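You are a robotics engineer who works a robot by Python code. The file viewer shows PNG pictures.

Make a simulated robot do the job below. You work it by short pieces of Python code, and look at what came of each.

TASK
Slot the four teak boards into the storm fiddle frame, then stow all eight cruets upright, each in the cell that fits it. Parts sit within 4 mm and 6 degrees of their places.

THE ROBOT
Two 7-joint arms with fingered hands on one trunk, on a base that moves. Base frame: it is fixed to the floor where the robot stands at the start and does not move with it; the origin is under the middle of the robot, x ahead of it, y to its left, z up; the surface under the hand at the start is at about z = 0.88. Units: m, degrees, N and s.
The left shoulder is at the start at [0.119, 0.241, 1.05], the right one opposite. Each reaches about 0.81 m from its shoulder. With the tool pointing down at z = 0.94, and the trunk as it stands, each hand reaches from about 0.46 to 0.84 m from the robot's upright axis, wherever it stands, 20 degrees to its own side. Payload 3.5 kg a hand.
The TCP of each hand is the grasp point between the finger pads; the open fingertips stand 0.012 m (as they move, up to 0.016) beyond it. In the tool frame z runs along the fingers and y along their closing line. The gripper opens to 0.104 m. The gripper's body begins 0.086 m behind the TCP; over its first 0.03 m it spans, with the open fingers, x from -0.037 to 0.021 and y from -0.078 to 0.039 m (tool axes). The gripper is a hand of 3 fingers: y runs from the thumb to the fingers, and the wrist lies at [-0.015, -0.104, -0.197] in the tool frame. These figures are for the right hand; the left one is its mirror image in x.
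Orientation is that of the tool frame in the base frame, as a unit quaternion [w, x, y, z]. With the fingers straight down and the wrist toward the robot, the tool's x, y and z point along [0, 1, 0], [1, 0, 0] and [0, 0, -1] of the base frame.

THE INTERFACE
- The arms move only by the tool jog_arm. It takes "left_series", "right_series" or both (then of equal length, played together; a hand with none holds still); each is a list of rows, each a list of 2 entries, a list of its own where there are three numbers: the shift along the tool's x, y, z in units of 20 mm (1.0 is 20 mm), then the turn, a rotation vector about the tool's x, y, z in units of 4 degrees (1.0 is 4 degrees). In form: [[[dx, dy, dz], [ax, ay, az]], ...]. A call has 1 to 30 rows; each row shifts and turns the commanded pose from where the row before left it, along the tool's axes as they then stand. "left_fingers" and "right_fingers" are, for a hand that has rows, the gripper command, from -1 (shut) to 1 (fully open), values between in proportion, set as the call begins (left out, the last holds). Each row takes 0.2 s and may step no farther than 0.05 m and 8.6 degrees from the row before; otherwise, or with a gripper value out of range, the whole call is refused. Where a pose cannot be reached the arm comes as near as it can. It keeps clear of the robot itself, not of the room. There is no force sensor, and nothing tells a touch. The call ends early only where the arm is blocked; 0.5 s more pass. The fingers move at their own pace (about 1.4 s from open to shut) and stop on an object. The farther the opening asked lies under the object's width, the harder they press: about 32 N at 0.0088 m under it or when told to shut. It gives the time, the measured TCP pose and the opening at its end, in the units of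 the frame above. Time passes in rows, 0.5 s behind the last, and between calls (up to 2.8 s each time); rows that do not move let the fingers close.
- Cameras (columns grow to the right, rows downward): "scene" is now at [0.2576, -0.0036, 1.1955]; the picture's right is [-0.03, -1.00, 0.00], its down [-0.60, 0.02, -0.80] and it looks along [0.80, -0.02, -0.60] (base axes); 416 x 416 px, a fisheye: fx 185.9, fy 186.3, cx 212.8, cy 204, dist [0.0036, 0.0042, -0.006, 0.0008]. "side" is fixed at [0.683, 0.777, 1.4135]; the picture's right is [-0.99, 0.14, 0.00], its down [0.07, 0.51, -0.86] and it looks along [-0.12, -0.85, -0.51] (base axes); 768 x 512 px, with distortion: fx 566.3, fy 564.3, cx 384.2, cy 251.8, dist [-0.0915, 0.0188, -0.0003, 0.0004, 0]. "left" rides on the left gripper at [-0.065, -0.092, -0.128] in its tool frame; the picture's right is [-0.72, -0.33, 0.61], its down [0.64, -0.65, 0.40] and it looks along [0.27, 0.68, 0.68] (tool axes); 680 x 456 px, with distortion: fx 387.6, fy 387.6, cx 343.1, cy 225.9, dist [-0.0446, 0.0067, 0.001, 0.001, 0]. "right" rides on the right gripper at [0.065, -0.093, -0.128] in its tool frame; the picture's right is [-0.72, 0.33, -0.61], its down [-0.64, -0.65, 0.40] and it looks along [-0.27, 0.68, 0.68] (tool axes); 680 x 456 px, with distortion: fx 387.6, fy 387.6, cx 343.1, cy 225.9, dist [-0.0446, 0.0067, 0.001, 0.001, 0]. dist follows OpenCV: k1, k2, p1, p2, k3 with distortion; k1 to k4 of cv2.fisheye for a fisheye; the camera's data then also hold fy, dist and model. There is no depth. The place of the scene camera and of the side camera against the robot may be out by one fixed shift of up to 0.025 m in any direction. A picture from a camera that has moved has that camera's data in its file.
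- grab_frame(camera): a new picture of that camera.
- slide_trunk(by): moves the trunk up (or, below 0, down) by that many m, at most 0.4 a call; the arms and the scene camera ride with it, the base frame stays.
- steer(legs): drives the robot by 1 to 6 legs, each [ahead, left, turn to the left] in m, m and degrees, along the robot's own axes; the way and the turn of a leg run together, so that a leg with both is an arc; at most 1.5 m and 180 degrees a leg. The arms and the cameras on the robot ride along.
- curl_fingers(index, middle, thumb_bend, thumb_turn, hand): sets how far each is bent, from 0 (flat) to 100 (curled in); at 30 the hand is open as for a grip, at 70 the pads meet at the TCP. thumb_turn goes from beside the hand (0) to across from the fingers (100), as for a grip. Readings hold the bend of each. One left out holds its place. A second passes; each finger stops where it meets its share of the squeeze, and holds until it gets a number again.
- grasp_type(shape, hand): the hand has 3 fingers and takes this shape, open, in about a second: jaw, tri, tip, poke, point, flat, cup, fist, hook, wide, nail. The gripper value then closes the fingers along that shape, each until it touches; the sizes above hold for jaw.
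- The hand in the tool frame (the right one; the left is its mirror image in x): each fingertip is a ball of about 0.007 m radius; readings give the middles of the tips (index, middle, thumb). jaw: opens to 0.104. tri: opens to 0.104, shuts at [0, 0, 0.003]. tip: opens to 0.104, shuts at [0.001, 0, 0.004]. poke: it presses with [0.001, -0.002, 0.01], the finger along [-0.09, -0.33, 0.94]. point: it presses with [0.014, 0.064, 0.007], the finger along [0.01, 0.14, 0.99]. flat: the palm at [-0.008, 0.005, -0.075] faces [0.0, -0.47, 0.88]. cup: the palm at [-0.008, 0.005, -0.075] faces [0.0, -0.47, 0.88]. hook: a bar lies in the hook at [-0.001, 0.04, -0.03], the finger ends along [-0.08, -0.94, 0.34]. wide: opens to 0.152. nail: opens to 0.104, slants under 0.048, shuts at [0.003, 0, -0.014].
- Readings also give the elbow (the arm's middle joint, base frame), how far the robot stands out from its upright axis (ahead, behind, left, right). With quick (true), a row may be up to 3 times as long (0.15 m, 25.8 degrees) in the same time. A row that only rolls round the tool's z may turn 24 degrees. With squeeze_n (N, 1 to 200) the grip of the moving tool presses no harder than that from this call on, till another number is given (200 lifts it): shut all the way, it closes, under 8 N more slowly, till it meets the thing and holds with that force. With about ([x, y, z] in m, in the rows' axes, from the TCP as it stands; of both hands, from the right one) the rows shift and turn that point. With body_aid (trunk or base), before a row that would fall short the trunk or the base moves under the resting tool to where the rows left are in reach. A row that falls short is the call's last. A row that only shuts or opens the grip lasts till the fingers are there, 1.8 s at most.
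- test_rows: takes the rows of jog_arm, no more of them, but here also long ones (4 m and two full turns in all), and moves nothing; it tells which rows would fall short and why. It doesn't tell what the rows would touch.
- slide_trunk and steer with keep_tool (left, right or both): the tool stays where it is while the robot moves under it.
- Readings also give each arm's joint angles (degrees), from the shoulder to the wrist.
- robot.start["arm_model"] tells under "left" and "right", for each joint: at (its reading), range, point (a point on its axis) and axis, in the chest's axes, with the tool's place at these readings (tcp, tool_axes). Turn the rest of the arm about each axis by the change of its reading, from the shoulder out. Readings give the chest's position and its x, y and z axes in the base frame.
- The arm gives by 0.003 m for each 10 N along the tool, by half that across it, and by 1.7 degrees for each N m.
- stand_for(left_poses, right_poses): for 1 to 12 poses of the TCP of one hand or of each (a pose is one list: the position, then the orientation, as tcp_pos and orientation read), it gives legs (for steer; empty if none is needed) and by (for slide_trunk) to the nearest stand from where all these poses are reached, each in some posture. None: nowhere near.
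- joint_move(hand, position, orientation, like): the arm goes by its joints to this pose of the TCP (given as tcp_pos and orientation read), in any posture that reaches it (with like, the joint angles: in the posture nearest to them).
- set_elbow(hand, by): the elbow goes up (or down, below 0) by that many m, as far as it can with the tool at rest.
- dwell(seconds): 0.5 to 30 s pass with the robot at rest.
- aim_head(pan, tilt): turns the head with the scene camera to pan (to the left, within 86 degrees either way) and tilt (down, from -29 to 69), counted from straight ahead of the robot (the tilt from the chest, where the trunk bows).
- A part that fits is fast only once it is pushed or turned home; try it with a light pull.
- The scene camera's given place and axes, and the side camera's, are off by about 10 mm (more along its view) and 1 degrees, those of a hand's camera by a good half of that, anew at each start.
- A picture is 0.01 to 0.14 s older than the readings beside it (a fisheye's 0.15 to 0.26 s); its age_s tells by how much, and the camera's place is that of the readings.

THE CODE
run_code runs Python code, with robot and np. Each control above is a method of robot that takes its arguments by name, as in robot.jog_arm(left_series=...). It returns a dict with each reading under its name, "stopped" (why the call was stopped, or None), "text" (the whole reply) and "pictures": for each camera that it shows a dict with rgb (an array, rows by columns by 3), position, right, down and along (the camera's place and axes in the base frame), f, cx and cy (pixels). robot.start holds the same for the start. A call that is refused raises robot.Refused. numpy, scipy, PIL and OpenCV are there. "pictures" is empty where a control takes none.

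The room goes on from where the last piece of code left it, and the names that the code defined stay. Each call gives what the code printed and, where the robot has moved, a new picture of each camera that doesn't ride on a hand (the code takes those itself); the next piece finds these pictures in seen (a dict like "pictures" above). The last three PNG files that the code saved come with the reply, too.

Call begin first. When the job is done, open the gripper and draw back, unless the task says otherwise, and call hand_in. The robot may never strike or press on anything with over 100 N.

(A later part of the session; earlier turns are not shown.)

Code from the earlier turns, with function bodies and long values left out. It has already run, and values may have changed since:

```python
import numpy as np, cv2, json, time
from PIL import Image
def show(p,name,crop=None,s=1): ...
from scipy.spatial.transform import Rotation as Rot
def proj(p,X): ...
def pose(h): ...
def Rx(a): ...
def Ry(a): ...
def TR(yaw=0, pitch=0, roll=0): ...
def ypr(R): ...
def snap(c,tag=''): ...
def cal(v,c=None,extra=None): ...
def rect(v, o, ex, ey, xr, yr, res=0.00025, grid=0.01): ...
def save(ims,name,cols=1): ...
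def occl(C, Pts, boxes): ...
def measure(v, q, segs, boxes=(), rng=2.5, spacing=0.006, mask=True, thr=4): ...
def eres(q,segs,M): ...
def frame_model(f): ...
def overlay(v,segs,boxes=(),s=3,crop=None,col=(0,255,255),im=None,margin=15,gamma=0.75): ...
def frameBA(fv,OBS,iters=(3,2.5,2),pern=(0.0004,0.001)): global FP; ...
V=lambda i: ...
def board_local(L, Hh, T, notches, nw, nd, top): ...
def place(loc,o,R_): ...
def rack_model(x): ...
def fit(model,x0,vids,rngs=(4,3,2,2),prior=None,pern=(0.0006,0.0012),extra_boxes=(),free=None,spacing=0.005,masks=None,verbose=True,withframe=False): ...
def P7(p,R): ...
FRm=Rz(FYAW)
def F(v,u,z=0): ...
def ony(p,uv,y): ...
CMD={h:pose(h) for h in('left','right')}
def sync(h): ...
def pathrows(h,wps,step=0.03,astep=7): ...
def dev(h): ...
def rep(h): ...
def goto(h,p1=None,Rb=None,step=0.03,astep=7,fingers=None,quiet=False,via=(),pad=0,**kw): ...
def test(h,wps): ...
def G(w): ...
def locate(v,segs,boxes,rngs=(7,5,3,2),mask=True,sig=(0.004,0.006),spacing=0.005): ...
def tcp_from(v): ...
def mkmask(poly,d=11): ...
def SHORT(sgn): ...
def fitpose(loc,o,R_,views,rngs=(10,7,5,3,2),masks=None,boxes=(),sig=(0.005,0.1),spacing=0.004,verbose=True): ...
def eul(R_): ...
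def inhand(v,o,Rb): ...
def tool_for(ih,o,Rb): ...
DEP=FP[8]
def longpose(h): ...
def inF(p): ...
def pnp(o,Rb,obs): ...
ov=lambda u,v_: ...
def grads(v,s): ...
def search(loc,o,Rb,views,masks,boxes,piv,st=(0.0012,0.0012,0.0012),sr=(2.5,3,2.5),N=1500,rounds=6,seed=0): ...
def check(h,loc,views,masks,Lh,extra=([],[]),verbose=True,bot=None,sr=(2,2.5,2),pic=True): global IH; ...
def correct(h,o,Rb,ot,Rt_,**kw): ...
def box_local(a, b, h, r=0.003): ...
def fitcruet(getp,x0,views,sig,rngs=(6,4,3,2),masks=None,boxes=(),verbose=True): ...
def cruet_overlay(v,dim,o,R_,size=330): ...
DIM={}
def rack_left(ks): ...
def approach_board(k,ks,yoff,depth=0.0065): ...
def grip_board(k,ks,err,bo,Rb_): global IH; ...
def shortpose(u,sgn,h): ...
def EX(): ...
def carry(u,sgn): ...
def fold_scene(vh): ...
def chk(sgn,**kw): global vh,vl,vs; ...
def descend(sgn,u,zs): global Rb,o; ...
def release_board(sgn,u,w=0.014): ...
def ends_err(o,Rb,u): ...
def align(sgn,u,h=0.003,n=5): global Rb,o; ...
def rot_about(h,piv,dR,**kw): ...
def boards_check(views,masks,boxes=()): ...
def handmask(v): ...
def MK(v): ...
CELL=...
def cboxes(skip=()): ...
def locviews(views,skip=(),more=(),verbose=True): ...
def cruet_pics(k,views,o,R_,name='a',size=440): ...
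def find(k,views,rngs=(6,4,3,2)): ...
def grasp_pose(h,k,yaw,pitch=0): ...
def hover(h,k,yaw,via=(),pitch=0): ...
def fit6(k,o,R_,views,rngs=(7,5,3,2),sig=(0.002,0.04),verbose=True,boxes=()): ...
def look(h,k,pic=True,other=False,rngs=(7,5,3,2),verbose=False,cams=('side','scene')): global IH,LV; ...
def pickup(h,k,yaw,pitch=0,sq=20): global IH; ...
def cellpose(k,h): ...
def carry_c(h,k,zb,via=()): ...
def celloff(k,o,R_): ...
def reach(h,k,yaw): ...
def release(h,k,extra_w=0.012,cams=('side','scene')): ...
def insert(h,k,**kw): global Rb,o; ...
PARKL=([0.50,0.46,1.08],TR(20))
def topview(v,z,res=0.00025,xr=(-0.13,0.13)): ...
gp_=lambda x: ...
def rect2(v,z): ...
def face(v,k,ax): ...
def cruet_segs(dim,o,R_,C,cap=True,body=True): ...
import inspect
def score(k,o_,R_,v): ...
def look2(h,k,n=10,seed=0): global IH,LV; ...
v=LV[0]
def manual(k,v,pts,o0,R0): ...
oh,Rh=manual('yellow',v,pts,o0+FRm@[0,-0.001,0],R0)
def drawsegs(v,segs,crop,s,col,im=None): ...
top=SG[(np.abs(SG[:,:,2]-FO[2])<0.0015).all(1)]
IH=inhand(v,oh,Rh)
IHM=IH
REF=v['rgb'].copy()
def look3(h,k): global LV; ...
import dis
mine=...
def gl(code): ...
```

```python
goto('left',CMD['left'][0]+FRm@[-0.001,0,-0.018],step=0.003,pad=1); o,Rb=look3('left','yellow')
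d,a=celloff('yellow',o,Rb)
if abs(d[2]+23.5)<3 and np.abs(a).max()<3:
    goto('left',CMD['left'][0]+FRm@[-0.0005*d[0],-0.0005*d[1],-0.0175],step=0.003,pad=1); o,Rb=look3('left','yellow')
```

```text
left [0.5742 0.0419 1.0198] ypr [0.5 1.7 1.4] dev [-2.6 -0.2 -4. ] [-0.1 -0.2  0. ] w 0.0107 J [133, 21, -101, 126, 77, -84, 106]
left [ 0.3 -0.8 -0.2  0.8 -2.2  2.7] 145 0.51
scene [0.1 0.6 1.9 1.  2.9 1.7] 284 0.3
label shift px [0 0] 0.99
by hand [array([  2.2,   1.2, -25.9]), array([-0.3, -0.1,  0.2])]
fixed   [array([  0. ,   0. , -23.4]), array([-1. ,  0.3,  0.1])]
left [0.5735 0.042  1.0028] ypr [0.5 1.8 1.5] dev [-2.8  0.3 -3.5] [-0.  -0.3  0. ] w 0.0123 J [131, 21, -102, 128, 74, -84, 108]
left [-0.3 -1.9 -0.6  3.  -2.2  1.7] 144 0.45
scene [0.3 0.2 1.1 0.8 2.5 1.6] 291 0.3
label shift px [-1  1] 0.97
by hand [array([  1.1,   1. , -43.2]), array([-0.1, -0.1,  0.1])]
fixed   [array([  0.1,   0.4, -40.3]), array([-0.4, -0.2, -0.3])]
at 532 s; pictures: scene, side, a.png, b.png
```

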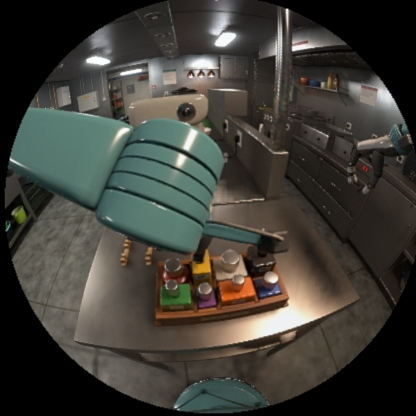

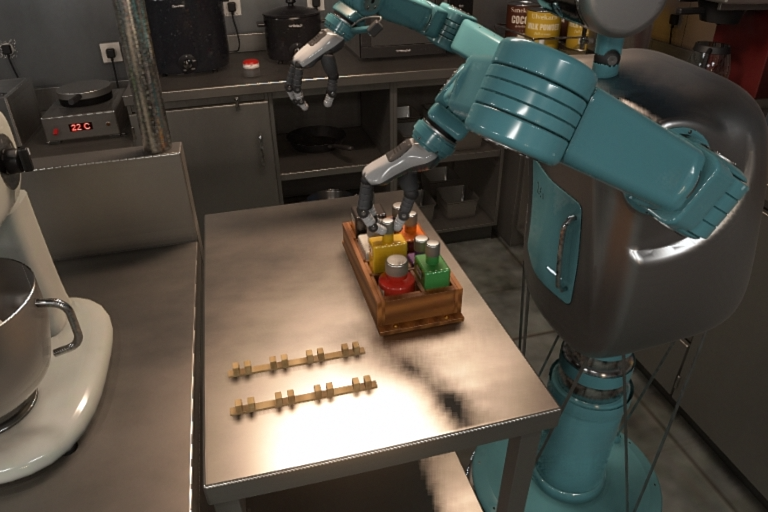

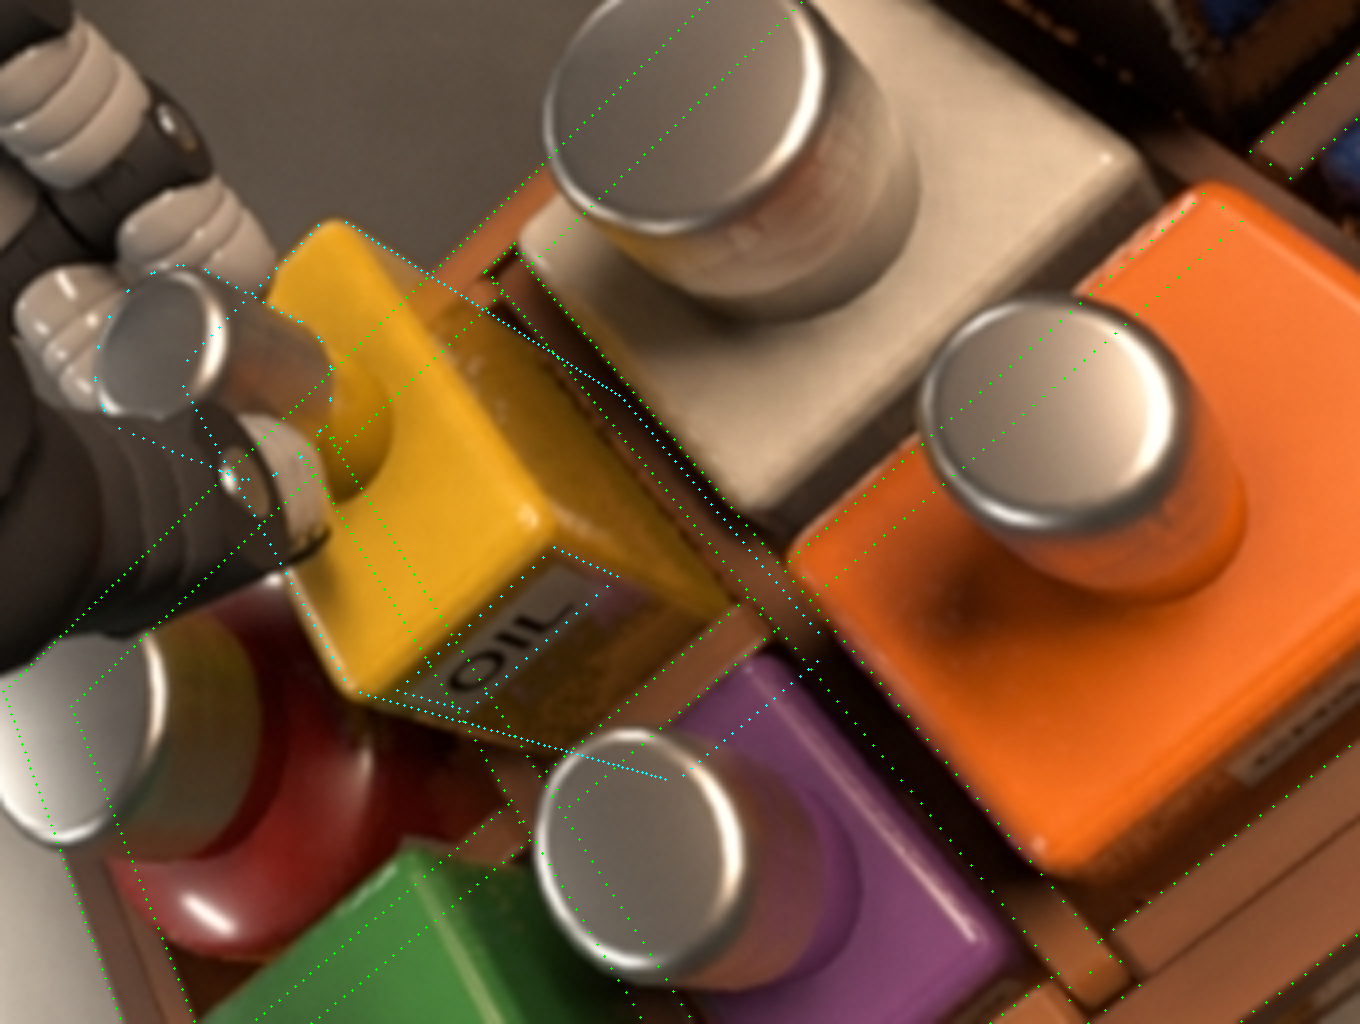

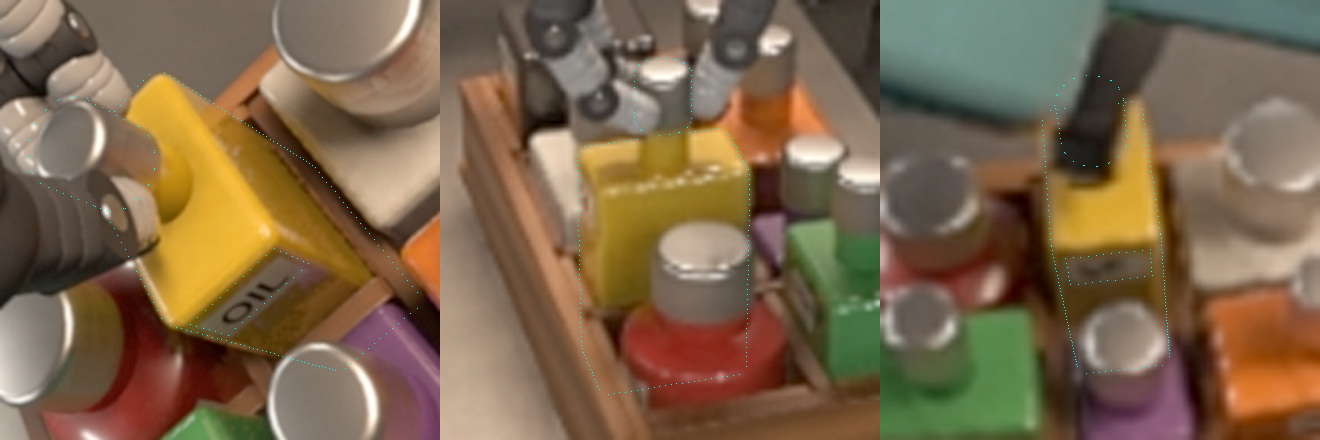

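```python
print([np.round(x,1) for x in celloff('yellow',o,Rb)])
release('left','yellow',cams=('side',)); 
goto('left',CMD['left'][0]+[0,0,0.03],step=0.015)
```

```text
[array([  0.6,   0.7, -41.8]), array([-0.2, -0.1, -0.1])]
left [0.5731 0.0411 1.0021] ypr [0.5 1.8 1.5] dev [-3.2 -0.6 -2.1] [-0.  -0.3  0. ] w 0.0315 J [131, 21, -103, 128, 74, -84, 108]
[(54, 0.17), (45, 0.46)]
placed yellow [array([  0.4,   1.7, -43.2]), array([ 0.3, -0.7, -1.3])]
left [0.5739 0.0414 1.0868] ypr [0.5 1.8 1.5] dev [-2.4 -0.3 -3.2] [-0.  -0.3  0. ] w 0.0315 J [139, 22, -94, 121, 87, -88, 98]
at 538 s; pictures: scene, side, c.png
```

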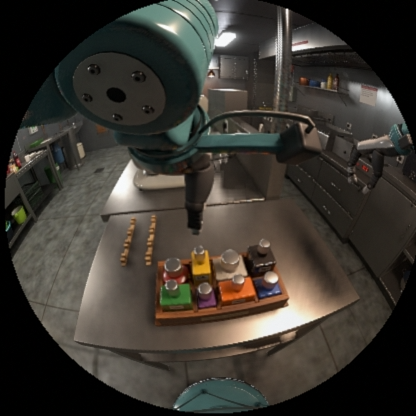

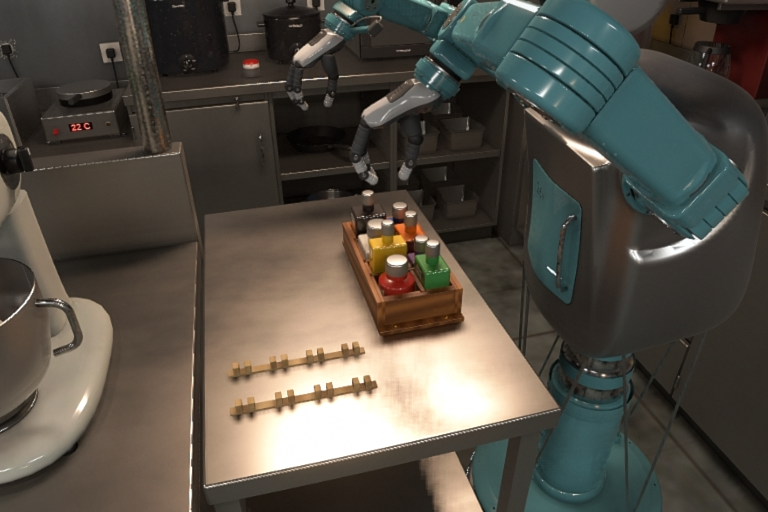

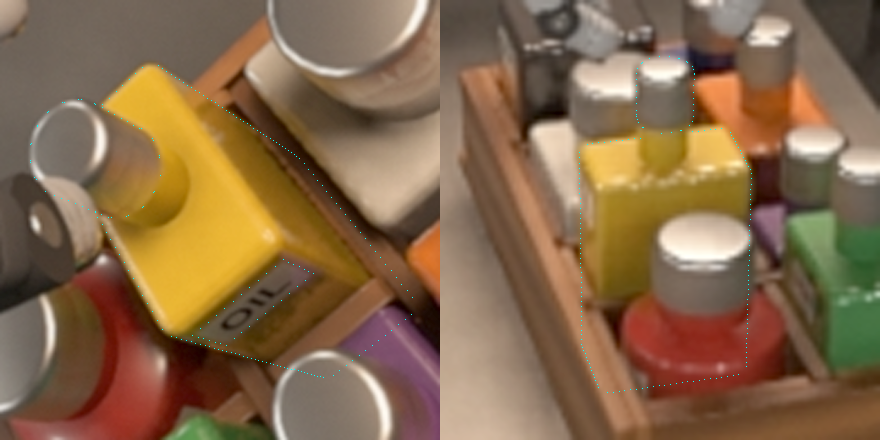

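```python
VS=[]
print(test('left',[([0.60,0.11,1.10],TR(-8,-10)),([0.60,0.30,1.10],TR(15)),(PARKL,TR(20))])[:120])
goto('left',[0.60,0.11,1.10],TR(-8,-10),pad=3); VS.append(snap('left'))
goto('left',[0.60,0.19,1.10],TR(-8,-10),pad=3); VS.append(snap('left'))
goto('left',PARKL,TR(20),via=[([0.60,0.30,1.09],TR(15))],fingers=1)
print(test('right',[([0.63,-0.2,1.10],TR(10,-5)),([0.60,-0.07,1.10],TR(10,-10))])[:120])
goto('right',[0.60,-0.07,1.10],TR(10,-10),via=[([0.63,-0.2,1.10],TR(10,-5))],pad=3); VS.append(snap('right'))
goto('right',[0.61,-0.15,1.10],TR(10,-10),pad=3); VS.append(snap('right'))
goto('right',[0.62,-0.35,1.10],TR(5),fingers=1,pad=3)
VS+= [snap('side'),snap('scene')]
locviews(VS)
save([w['rgb'] for w in VS[:4]],'a',2)
```

```text
Traceback (most recent call last):
  File "code110", line 2, in <module>
    print(test('left',[([0.60,0.11,1.10],TR(-8,-10)),([0.60,0.30,1.10],TR(15)),(PARKL,TR(20))])[:120])
          ~~~~^^^^^^^^^^^^^^^^^^^^^^^^^^^^^^^^^^^^^^^^^^^^^^^^^^^^^^^^^^^^^^^^^^^^^^^^^^^^^^^^^
  File "code15", line 28, in test
    rows=pathrows(h,wps,1.0,60)
  File "code15", line 7, in pathrows
    p1=np.array(p1,float); rows+=mkrows(p0,Ra,p1,Rb,step,astep); p0,Ra=p1,Rb
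ValueError: setting an array element with a sequence. The requested array has an inhomogeneous shape after 2 dimensions. The detected shape was (2, 3) + inhomogeneous part.
at 538 s; pictures: none, as the robot has not moved
```

```python
VS=[]; PK=[0.50,0.46,1.08]
t=test('left',[([0.60,0.11,1.10],TR(-8,-10)),([0.60,0.19,1.10],TR(-8,-10)),([0.60,0.30,1.09],TR(15)),(PK,TR(20))]); print(t[:120]); assert t.startswith('every')
goto('left',[0.60,0.11,1.10],TR(-8,-10),pad=3); VS.append(snap('left'))
goto('left',[0.60,0.19,1.10],TR(-8,-10),pad=3); VS.append(snap('left'))
goto('left',PK,TR(20),via=[([0.60,0.30,1.09],TR(15))],fingers=1)
t=test('right',[([0.63,-0.2,1.10],TR(10,-5)),([0.60,-0.07,1.10],TR(10,-10)),([0.61,-0.15,1.10],TR(10,-10)),([0.62,-0.35,1.10],TR(5))]); print(t[:120]); assert t.startswith('every')
goto('right',[0.60,-0.07,1.10],TR(10,-10),via=[([0.63,-0.2,1.10],TR(10,-5))],pad=3); VS.append(snap('right'))
goto('right',[0.61,-0.15,1.10],TR(10,-10),pad=3); VS.append(snap('right'))
goto('right',[0.62,-0.35,1.10],TR(5),fingers=1,pad=3)
VS+= [snap('side'),snap('scene')]
locviews(VS)
save([w['rgb'] for w in VS[:4]],'a',2)
```

```text
every row is in reach
left fingertips at the last pose, as now bent (base frame): [[0.521, 0.462, 1.074], [0.515, 0.478,
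left [0.5961 0.1101 1.0972] ypr [-8.3 -9.5  0. ] dev [-3.9  0.1 -2.8] [-0.  -0.5 -0.3] w 0.0315 J [134, 37, -93, 114, 95, -85, 69]
left [0.5952 0.1893 1.0974] ypr [-8.3 -9.5  0. ] dev [-4.8 -0.7 -2.6] [-0.  -0.5 -0.3] w 0.0315 J [133, 51, -92, 118, 95, -87, 59]
left [0.4962 0.4575 1.0772] ypr [19.8  0.4 -0.1] dev [-3.8 -2.5 -2.8] [-0.  -0.4 -0.2] w 0.0985 J [138, 103, -85, 131, 83, -100, 42]
every row is in reach
right fingertips at the last pose, as now bent (base frame): [[0.645, -0.343, 1.097], [0.647, -0.3
right [ 0.602  -0.0724  1.1027] ypr [ 10.  -10.   -0.2] dev [ 2.  -2.4  2.7] [-0.2  0.   0. ] w 0.0302 J [135, 30, -92, 108, 97, -85, 69]
right [ 0.6111 -0.1516  1.1005] ypr [ 9.9 -9.8  0.1] dev [ 1.1 -1.6  0.5] [ 0.1 -0.1 -0.1] w 0.0302 J [134, 43, -93, 112, 96, -85, 60]
right [ 0.6216 -0.3527  1.101 ] ypr [5.1 0.2 0.2] dev [ 1.6 -2.7  1. ] [ 0.2 -0.2  0.1] w 0.0977 J [130, 76, -89, 114, 88, -83, 34]
left [-2.  -0.1 -0.3  0.5 -4.8  0.9] 247 0.31
left [ 0.5 -0.8 -0.  -0.5  0.7  0.8] 157 0.46
right [ -3.4   0.5  -0.4  -1.  -14.7  -0.1] 316 0.36
right [-1.   0.4  0.2  0.1 -0.7 -0.1] 186 0.38
scene [ 0.7 -0.  -0.6  0.1  1.  -0.7] 299 0.29
at 551 s; pictures: scene, side, a.png
```

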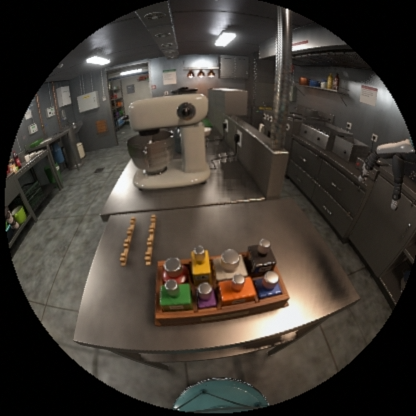

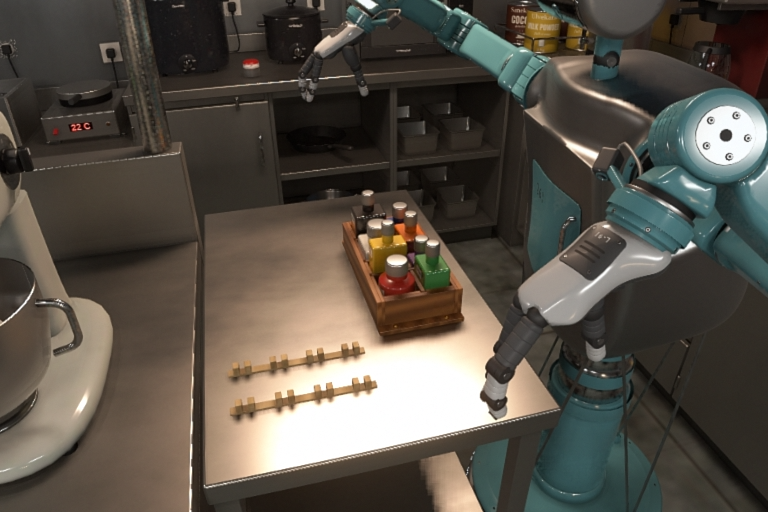

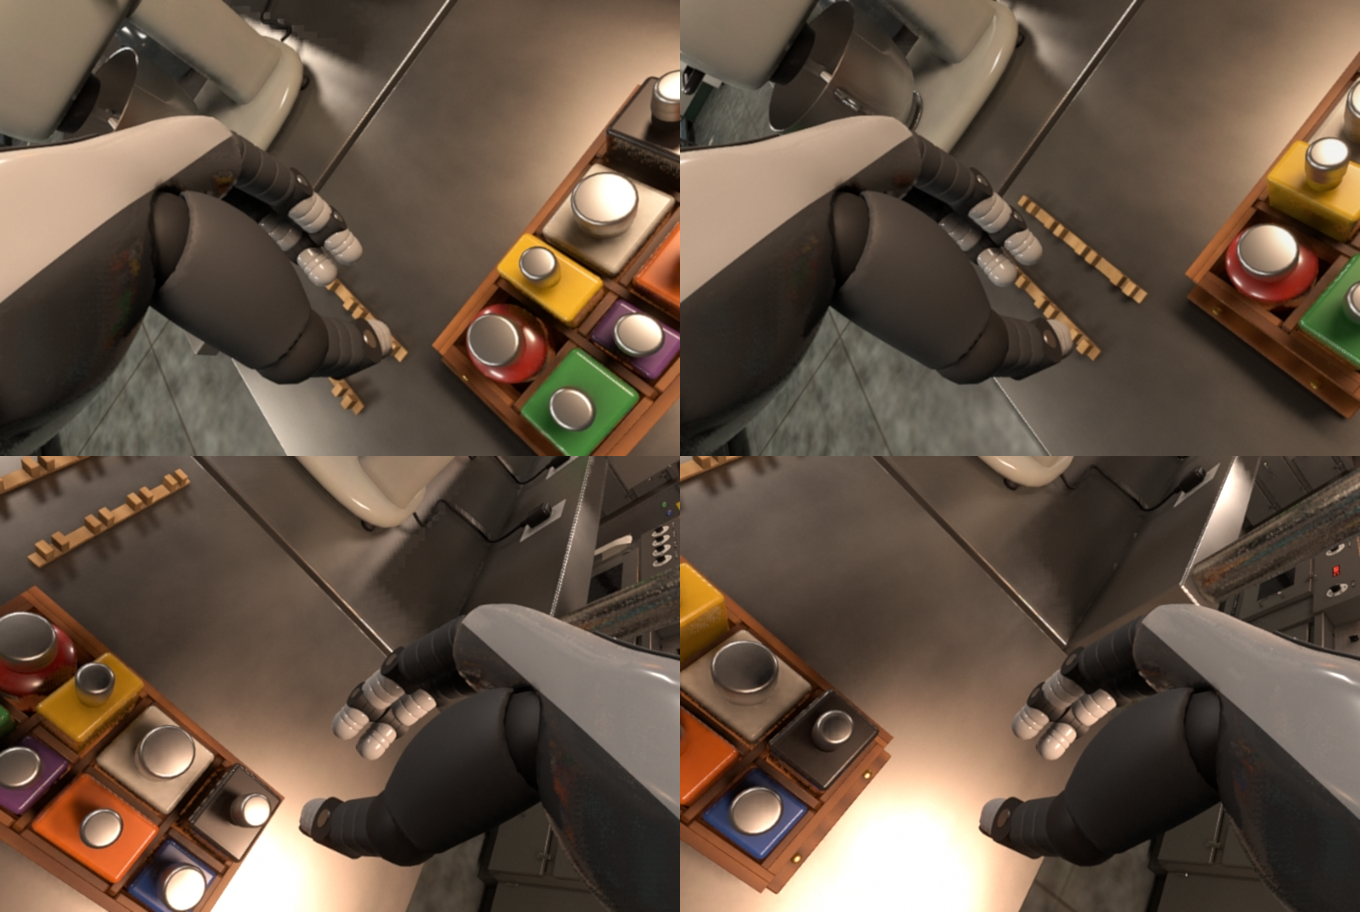

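```python
for kk in CELL:
    o_,R__=cellpose(kk,-DEP)
    vv=[]
    for w in VS:
        u=proj(cal(w),(o_+[0,0,DIM[kk][2]])[None])[0]; H_,W_=w['rgb'].shape[:2]
        if 10<u[0]<W_-10 and 10<u[1]<H_-10: vv.append(w)
    try:
        o2,R2=fit6(kk,o_,R__,vv,rngs=(6,4,3,2),verbose=False)
        print(kk,len(vv),[np.round(x,1) for x in celloff(kk,o2,R2)],np.round(DIM[kk][:3]*1000,1))
    except Exception as e: print(kk,e)
print('DEP',DEP)
boards_check(VS,[MK(w) for w in VS])
save([topview(VS[0],0),topview(VS[2],0),topview(VS[1],0),topview(VS[3],0)],'a',2)
show(VS[4],'b',(320,170,490,350),6)
```

```text
red 5 [array([ -1.7,  -0.6, -44.1]), array([-1.4,  0.9,  0. ])] [54.1 -1.  55.6]
yellow 5 [array([ -0.1,  -0.4, -43.2]), array([-0.8, -0.5, -0.6])] [54.5 32.4 86.7]
white 5 [array([  0.5,  -1. , -42.6]), array([-1.4,  0.1, -0.2])] [54.6 62.3 54.8]
soy 4 [array([  3.2,  -3.7, -42.4]), array([-2. , -1.5, -1.5])] [54.3 46.  82. ]
green 3 [array([  0.8,   0.1, -44.1]), array([ 0.2, -0.1, -0.2])] [54.3 40.1 72.4]
purple 4 [array([  4.7,  -0.5, -45.5]), array([ 0.1, -3.3, -0.6])] [40.2 32.3 49.5]
orange 3 [array([  2.1,  -0.4, -43.2]), array([ 0.9, -1.2, -0. ])] [40.5 62.5 65.2]
blue 4 [array([ -5.8,   2.3, -42.9]), array([ 1.1,  5. , -1.7])] [40.1 45.8 50.2]
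DEP 0.04323039262343959
fit [(81, 0.47), (37, 0.57), (87, 0.31), (58, 0.37), (68, 0.31), (78, 0.6)]
0 [-6.8 -1.5  0.5] [-179.96    1.65    0.17]
fit [(36, 0.45), (12, 0.9), (57, 0.49), (20, 0.73), (25, 0.76), (38, 0.54)]
1 [ 1.8 10.9 -0.6] [91.18 -1.61 -0.22]
fit [(9, 0.47), (1, 0.33), (50, 0.59), (60, 0.45), (39, 0.62), (34, 0.48)]
2 [  1.5 -61.   -1.4] [-89.46   1.82   0.57]
fit [(49, 0.34), (34, 0.46), (20, 0.5), (0, None), (42, 0.54), (33, 0.35)]
3 [ 0.9 52.9  1.5] [90.21 -2.46  0.31]
at 551 s; pictures: b.png
```

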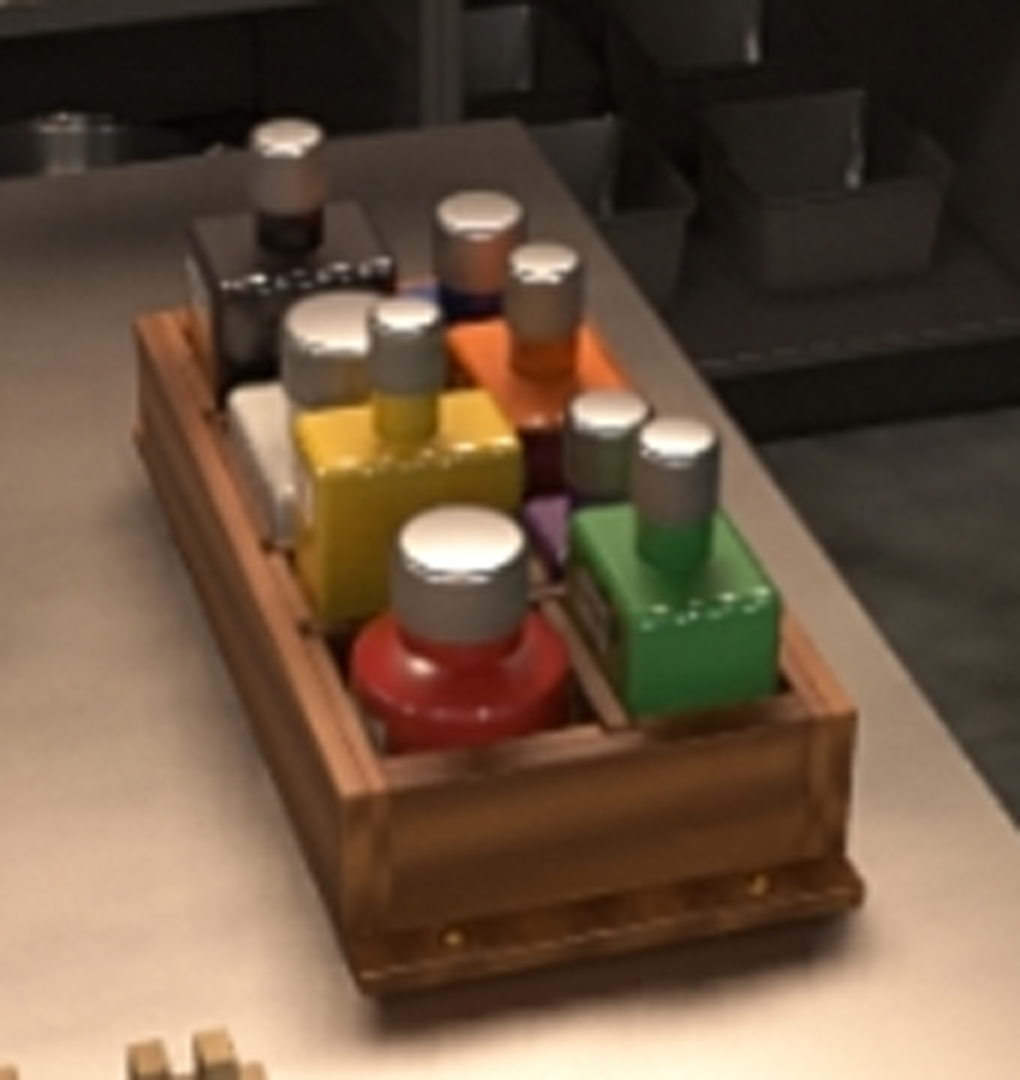

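```python
tiles=[]
best={'red':1,'green':0,'yellow':0,'purple':0,'white':2,'orange':2,'soy':3,'blue':3}
RES=0.00025
for kk in ('red','yellow','white','soy','green','purple','orange','blue'):
    w=VS[best[kk]]; c_=F(CELL[kk][0],CELL[kk][1],-DEP+DIM[kk][2]-0.001)
    n=340; g=(np.arange(n)-(n-1)/2)*RES
    Pw=c_+g[None,:,None]*(-FRm[:,1])-g[:,None,None]*FRm[:,0]
    uv=proj(cal(w),Pw.reshape(-1,3)).reshape(n,n,2).astype(np.float32)
    t_=cv2.remap(w['rgb'],uv[...,0],uv[...,1],cv2.INTER_CUBIC); t_=(255*(t_/255.)**0.7).astype(np.uint8).copy()
    a_,b_=DIM[kk][:2]
    if b_<0: b_=a_; cv2.circle(t_,(n//2,n//2),int(a_/2/RES),(0,255,255),1)
    else:
        if CELL[kk][2]%180: a_,b_=b_,a_
        cv2.rectangle(t_,(int(n/2-b_/2/RES),int(n/2-a_/2/RES)),(int(n/2+b_/2/RES),int(n/2+a_/2/RES)),(0,255,255),1)
    cv2.putText(t_,kk,(5,15),0,0.5,(255,255,255),1); tiles.append(t_)
Image.fromarray(np.vstack([np.hstack(tiles[:4]),np.hstack(tiles[4:])])).save('t.png')
for kk in CELL:
    o_,R__=cellpose(kk,-DEP); vv=[]
    for w in VS:
        u=proj(cal(w),(o_+[0,0,DIM[kk][2]])[None])[0]; H_,W_=w['rgb'].shape[:2]
        if 10<u[0]<W_-10 and 10<u[1]<H_-10: vv.append(w)
    o2,R2=fit6(kk,o_,R__,vv,rngs=(5,3,2),sig=(0.002,0.01),verbose=False)
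    print(kk,'cap top off',np.round(inF(o2+R2@[0,0,DIM[kk][4]])-inF(o_+[0,0,DIM[kk][4]]),1),np.round(celloff(kk,o2,R2)[1],1))
```

```text
red cap top off [-0.1  1.3 -0.8] [-1.3  0.7  0. ]
yellow cap top off [-1.   1.4  0. ] [-0.8 -0.5 -0.5]
white cap top off [0.7 0.8 0.7] [-0.8 -0.  -0. ]
soy cap top off [0.7 0.6 0.9] [-2.  -1.1 -1.3]
green cap top off [ 0.5 -0.2 -0.9] [-0.1 -0.1 -0.1]
purple cap top off [-0.2 -0.  -2.2] [ 0.2 -3.3 -0.2]
orange cap top off [-0.2 -1.4 -0. ] [ 0.3 -1.3  0. ]
blue cap top off [ 1.  -0.3  0. ] [ 1.   4.8 -1.6]
at 551 s; pictures: t.png
```

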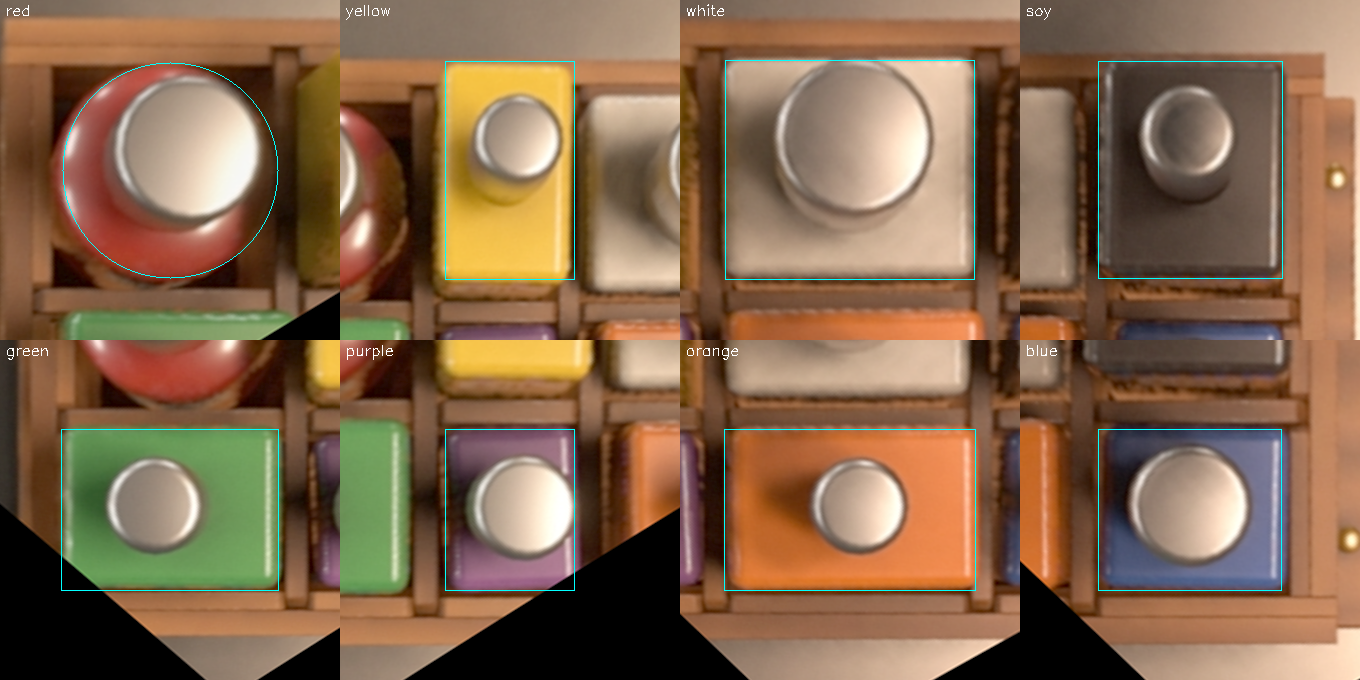

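Request:
hand_in()

```text
Handed in.
```

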